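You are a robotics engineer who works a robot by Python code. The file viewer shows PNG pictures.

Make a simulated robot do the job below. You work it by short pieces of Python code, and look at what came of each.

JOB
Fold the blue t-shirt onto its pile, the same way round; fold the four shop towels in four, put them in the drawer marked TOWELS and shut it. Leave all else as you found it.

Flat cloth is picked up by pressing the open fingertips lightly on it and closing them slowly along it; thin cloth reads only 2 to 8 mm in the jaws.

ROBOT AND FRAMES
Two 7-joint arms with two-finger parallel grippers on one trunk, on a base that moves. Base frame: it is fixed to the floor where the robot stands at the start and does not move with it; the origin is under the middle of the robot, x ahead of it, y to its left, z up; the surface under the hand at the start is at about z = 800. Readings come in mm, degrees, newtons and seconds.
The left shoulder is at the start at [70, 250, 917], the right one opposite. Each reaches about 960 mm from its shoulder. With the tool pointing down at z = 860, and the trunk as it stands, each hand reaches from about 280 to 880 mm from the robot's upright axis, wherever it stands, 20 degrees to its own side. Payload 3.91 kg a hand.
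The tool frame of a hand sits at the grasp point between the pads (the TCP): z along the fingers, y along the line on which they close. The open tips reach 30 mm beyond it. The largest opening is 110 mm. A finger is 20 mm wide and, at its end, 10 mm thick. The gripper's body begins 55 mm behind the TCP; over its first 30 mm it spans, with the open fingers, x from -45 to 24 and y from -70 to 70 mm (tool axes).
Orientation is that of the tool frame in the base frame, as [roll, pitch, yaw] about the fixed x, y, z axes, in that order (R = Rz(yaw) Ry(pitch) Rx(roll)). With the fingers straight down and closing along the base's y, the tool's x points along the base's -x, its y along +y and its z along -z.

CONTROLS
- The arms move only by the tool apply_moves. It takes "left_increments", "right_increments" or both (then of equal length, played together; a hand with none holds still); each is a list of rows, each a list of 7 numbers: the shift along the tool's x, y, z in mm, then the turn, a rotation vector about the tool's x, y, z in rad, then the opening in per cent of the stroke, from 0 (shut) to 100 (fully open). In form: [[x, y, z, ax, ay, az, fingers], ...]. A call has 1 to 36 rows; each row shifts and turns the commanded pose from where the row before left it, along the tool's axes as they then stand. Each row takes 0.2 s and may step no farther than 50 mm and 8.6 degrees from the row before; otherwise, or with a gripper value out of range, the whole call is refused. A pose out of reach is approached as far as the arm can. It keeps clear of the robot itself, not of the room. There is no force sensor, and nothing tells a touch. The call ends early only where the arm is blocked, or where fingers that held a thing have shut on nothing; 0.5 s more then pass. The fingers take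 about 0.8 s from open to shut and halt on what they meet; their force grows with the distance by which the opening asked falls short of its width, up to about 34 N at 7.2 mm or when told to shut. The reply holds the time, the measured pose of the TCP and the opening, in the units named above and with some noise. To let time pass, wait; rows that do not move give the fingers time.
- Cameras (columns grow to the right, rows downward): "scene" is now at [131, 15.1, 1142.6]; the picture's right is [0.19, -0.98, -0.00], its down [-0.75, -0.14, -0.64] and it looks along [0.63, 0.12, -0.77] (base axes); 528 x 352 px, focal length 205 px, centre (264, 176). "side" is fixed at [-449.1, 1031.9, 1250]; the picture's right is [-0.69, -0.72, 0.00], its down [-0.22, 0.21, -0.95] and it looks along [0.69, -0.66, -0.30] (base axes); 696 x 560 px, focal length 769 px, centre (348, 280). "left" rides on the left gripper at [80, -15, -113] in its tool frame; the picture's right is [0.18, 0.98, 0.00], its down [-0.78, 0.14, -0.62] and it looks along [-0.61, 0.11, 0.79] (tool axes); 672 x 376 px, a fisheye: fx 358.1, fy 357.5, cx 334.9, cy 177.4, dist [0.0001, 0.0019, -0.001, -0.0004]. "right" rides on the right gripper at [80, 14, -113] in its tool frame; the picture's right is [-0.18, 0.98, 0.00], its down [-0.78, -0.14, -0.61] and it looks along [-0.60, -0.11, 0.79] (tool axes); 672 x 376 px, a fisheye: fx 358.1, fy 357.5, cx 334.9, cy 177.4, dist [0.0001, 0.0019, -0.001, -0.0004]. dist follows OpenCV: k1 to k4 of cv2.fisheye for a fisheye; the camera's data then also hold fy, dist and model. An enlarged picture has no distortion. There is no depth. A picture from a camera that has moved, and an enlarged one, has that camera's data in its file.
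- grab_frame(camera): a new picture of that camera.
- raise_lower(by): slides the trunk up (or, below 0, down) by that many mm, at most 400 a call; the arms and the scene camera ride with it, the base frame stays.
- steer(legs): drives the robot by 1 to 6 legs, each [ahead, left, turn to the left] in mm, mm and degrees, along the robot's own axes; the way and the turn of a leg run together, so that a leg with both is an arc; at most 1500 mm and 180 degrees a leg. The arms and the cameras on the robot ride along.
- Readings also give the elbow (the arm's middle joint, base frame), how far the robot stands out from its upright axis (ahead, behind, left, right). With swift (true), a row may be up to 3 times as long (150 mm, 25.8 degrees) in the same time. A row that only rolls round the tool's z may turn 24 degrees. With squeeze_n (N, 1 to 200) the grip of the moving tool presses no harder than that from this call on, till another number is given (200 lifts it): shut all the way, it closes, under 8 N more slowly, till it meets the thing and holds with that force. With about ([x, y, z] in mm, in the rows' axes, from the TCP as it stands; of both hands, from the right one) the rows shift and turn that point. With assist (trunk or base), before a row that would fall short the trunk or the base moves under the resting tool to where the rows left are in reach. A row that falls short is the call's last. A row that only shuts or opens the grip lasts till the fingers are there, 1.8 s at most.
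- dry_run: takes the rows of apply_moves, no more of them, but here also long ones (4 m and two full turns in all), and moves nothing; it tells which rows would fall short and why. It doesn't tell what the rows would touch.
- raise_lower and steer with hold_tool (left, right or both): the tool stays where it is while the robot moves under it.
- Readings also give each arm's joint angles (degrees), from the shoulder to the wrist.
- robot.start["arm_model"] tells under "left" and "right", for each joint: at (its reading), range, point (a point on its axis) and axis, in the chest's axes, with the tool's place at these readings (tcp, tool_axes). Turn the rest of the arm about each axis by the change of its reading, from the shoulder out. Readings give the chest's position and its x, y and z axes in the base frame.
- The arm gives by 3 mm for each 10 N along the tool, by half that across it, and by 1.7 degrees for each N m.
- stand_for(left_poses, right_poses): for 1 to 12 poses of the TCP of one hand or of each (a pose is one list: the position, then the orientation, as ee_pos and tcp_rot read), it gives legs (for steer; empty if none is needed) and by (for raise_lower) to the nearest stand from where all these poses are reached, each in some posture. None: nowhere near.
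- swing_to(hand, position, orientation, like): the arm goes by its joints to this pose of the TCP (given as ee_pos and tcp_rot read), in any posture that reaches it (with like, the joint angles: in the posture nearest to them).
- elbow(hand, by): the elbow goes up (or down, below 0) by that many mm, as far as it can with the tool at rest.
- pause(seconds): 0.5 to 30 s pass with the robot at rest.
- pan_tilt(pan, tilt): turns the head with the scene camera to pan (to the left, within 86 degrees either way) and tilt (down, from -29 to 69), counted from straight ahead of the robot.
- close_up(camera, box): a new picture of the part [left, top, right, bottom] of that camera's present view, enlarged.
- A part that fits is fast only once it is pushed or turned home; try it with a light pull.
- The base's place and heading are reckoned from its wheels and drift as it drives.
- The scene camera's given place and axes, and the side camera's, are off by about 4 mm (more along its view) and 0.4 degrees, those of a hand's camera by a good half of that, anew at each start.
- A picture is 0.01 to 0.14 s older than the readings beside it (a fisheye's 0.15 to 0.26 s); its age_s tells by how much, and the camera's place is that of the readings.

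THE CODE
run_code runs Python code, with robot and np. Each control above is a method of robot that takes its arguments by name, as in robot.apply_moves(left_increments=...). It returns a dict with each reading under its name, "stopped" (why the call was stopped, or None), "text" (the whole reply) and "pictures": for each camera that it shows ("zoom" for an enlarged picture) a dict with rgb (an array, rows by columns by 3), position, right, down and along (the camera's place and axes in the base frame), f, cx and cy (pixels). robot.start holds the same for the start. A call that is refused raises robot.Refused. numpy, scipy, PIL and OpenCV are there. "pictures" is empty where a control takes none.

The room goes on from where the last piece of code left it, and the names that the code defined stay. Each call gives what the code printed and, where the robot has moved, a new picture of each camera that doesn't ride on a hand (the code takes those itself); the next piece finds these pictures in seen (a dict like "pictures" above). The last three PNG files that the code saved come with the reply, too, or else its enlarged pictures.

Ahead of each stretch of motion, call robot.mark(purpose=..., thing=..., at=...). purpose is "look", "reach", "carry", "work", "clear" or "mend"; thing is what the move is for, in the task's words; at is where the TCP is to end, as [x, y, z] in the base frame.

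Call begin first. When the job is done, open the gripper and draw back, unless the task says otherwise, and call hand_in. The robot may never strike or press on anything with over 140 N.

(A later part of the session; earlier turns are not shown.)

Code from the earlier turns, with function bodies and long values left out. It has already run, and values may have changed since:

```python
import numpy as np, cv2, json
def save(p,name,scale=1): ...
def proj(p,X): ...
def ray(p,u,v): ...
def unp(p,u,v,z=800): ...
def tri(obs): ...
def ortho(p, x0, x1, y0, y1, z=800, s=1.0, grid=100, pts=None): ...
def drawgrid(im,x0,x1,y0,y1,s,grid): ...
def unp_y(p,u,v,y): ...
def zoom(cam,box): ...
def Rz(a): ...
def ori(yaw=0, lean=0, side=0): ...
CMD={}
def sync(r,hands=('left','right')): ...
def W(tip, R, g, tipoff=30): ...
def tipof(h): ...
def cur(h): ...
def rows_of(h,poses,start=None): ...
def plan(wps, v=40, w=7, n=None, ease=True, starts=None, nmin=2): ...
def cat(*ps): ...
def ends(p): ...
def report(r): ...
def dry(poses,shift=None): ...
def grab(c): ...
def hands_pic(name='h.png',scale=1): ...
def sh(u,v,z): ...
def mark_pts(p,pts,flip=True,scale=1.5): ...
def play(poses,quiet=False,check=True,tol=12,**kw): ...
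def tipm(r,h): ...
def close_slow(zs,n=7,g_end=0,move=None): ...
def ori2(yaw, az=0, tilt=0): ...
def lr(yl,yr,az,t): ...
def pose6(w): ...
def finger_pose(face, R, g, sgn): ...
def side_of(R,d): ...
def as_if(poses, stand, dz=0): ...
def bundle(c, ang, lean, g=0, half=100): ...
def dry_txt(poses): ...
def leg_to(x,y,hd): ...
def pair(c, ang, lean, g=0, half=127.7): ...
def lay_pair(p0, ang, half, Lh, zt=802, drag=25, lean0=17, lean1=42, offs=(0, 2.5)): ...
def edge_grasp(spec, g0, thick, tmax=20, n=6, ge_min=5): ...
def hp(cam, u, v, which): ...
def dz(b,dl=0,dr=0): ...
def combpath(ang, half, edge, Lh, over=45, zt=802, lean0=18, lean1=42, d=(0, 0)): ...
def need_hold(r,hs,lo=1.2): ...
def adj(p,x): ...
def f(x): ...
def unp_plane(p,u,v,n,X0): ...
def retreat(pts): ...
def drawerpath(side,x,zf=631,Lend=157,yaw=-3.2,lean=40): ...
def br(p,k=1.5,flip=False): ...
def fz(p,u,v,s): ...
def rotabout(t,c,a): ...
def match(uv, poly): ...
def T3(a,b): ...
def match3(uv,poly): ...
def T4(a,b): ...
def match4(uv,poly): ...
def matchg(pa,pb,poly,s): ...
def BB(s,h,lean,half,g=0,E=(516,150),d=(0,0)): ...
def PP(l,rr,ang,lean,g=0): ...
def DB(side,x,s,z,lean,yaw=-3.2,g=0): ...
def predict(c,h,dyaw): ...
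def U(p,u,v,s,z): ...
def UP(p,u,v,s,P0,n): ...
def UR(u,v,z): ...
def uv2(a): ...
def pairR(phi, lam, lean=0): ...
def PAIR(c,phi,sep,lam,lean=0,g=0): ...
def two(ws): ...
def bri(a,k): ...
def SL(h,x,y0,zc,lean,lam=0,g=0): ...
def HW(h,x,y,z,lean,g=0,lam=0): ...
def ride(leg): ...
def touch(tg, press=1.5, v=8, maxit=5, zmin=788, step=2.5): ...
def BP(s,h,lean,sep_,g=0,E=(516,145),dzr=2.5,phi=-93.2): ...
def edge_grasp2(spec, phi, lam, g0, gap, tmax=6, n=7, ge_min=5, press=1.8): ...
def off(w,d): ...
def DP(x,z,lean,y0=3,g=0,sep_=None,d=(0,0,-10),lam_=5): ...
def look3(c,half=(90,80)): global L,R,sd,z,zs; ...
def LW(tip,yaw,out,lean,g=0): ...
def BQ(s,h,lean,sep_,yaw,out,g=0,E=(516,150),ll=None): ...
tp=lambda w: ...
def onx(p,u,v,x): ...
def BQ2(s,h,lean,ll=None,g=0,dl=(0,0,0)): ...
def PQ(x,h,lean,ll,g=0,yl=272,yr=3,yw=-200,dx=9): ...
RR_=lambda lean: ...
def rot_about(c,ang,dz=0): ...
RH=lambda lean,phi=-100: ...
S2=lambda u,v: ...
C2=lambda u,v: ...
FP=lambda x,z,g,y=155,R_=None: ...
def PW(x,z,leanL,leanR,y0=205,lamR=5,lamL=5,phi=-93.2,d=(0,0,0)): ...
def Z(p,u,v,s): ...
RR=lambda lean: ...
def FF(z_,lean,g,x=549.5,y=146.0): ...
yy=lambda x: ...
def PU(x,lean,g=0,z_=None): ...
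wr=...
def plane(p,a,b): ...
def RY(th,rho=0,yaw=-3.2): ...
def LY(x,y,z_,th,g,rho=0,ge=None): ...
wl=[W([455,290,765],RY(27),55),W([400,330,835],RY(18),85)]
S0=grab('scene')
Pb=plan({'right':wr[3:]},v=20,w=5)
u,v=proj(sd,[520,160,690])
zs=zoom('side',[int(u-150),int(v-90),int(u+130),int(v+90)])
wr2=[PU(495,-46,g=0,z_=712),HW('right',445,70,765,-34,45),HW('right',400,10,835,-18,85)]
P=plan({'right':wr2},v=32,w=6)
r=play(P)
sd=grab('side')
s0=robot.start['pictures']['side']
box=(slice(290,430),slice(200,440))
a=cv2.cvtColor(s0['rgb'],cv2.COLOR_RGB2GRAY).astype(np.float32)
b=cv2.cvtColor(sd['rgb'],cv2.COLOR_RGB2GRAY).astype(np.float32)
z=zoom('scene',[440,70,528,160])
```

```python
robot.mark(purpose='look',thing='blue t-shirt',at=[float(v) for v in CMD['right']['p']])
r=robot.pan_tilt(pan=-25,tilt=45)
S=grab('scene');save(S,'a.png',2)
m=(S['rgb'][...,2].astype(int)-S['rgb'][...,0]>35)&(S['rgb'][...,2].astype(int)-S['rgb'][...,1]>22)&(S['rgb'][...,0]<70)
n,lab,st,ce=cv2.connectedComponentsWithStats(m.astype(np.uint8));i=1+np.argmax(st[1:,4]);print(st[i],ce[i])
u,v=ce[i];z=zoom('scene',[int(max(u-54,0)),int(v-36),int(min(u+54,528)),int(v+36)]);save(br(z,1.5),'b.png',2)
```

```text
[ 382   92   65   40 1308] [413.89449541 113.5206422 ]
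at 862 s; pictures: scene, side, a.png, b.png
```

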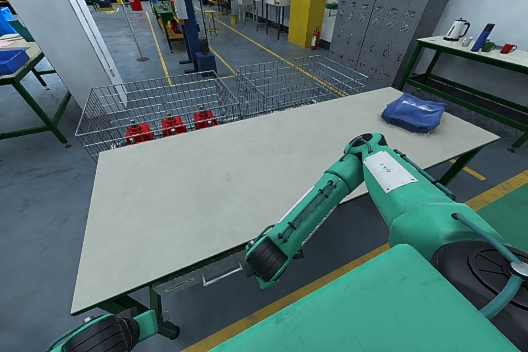

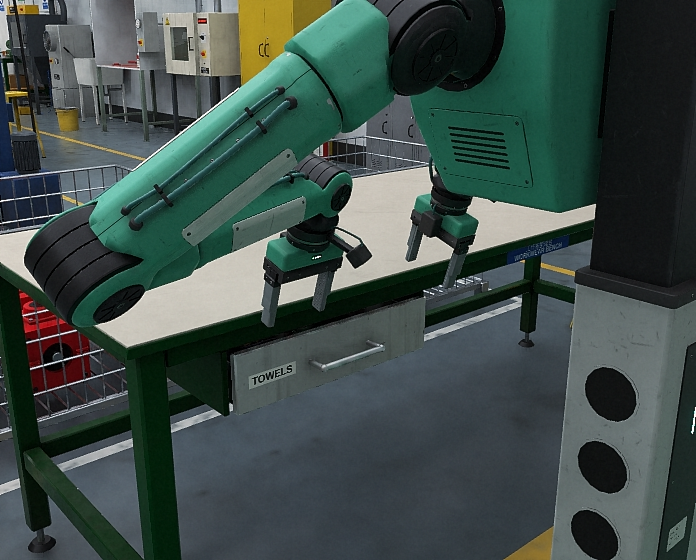

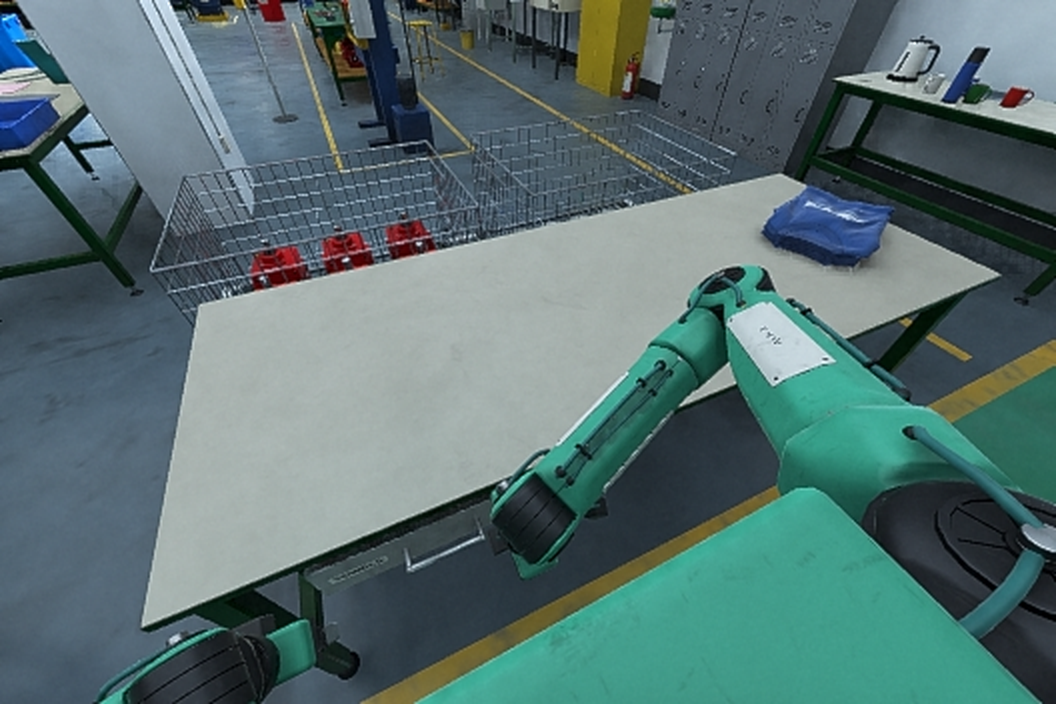

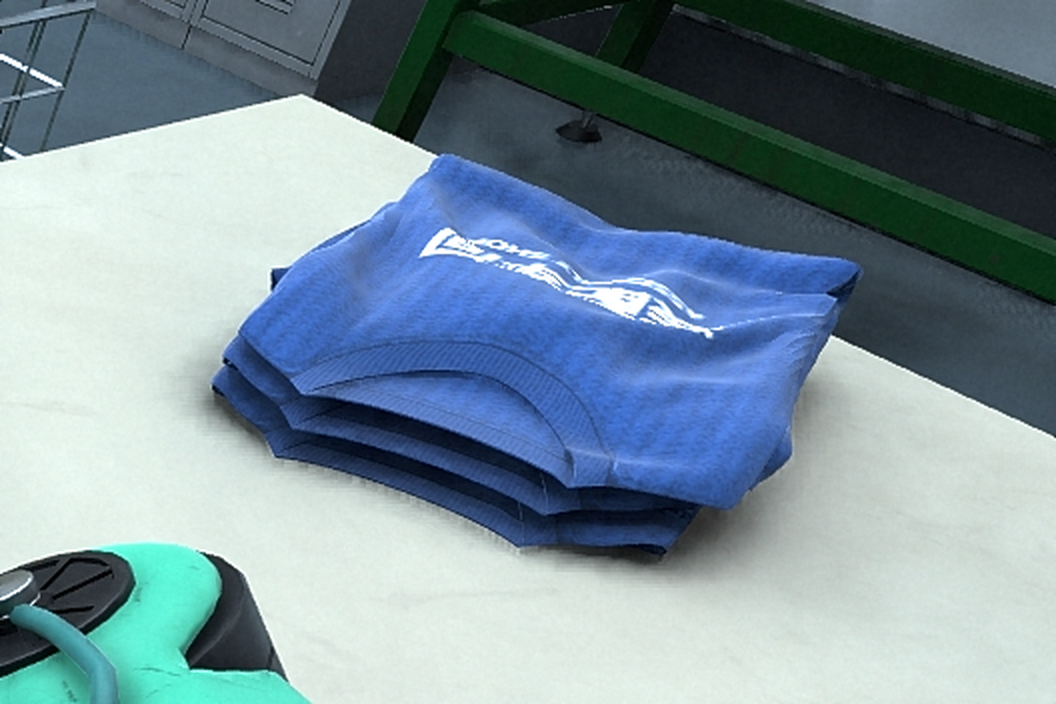

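Request:
hand_in()

```text
Handed in.
```

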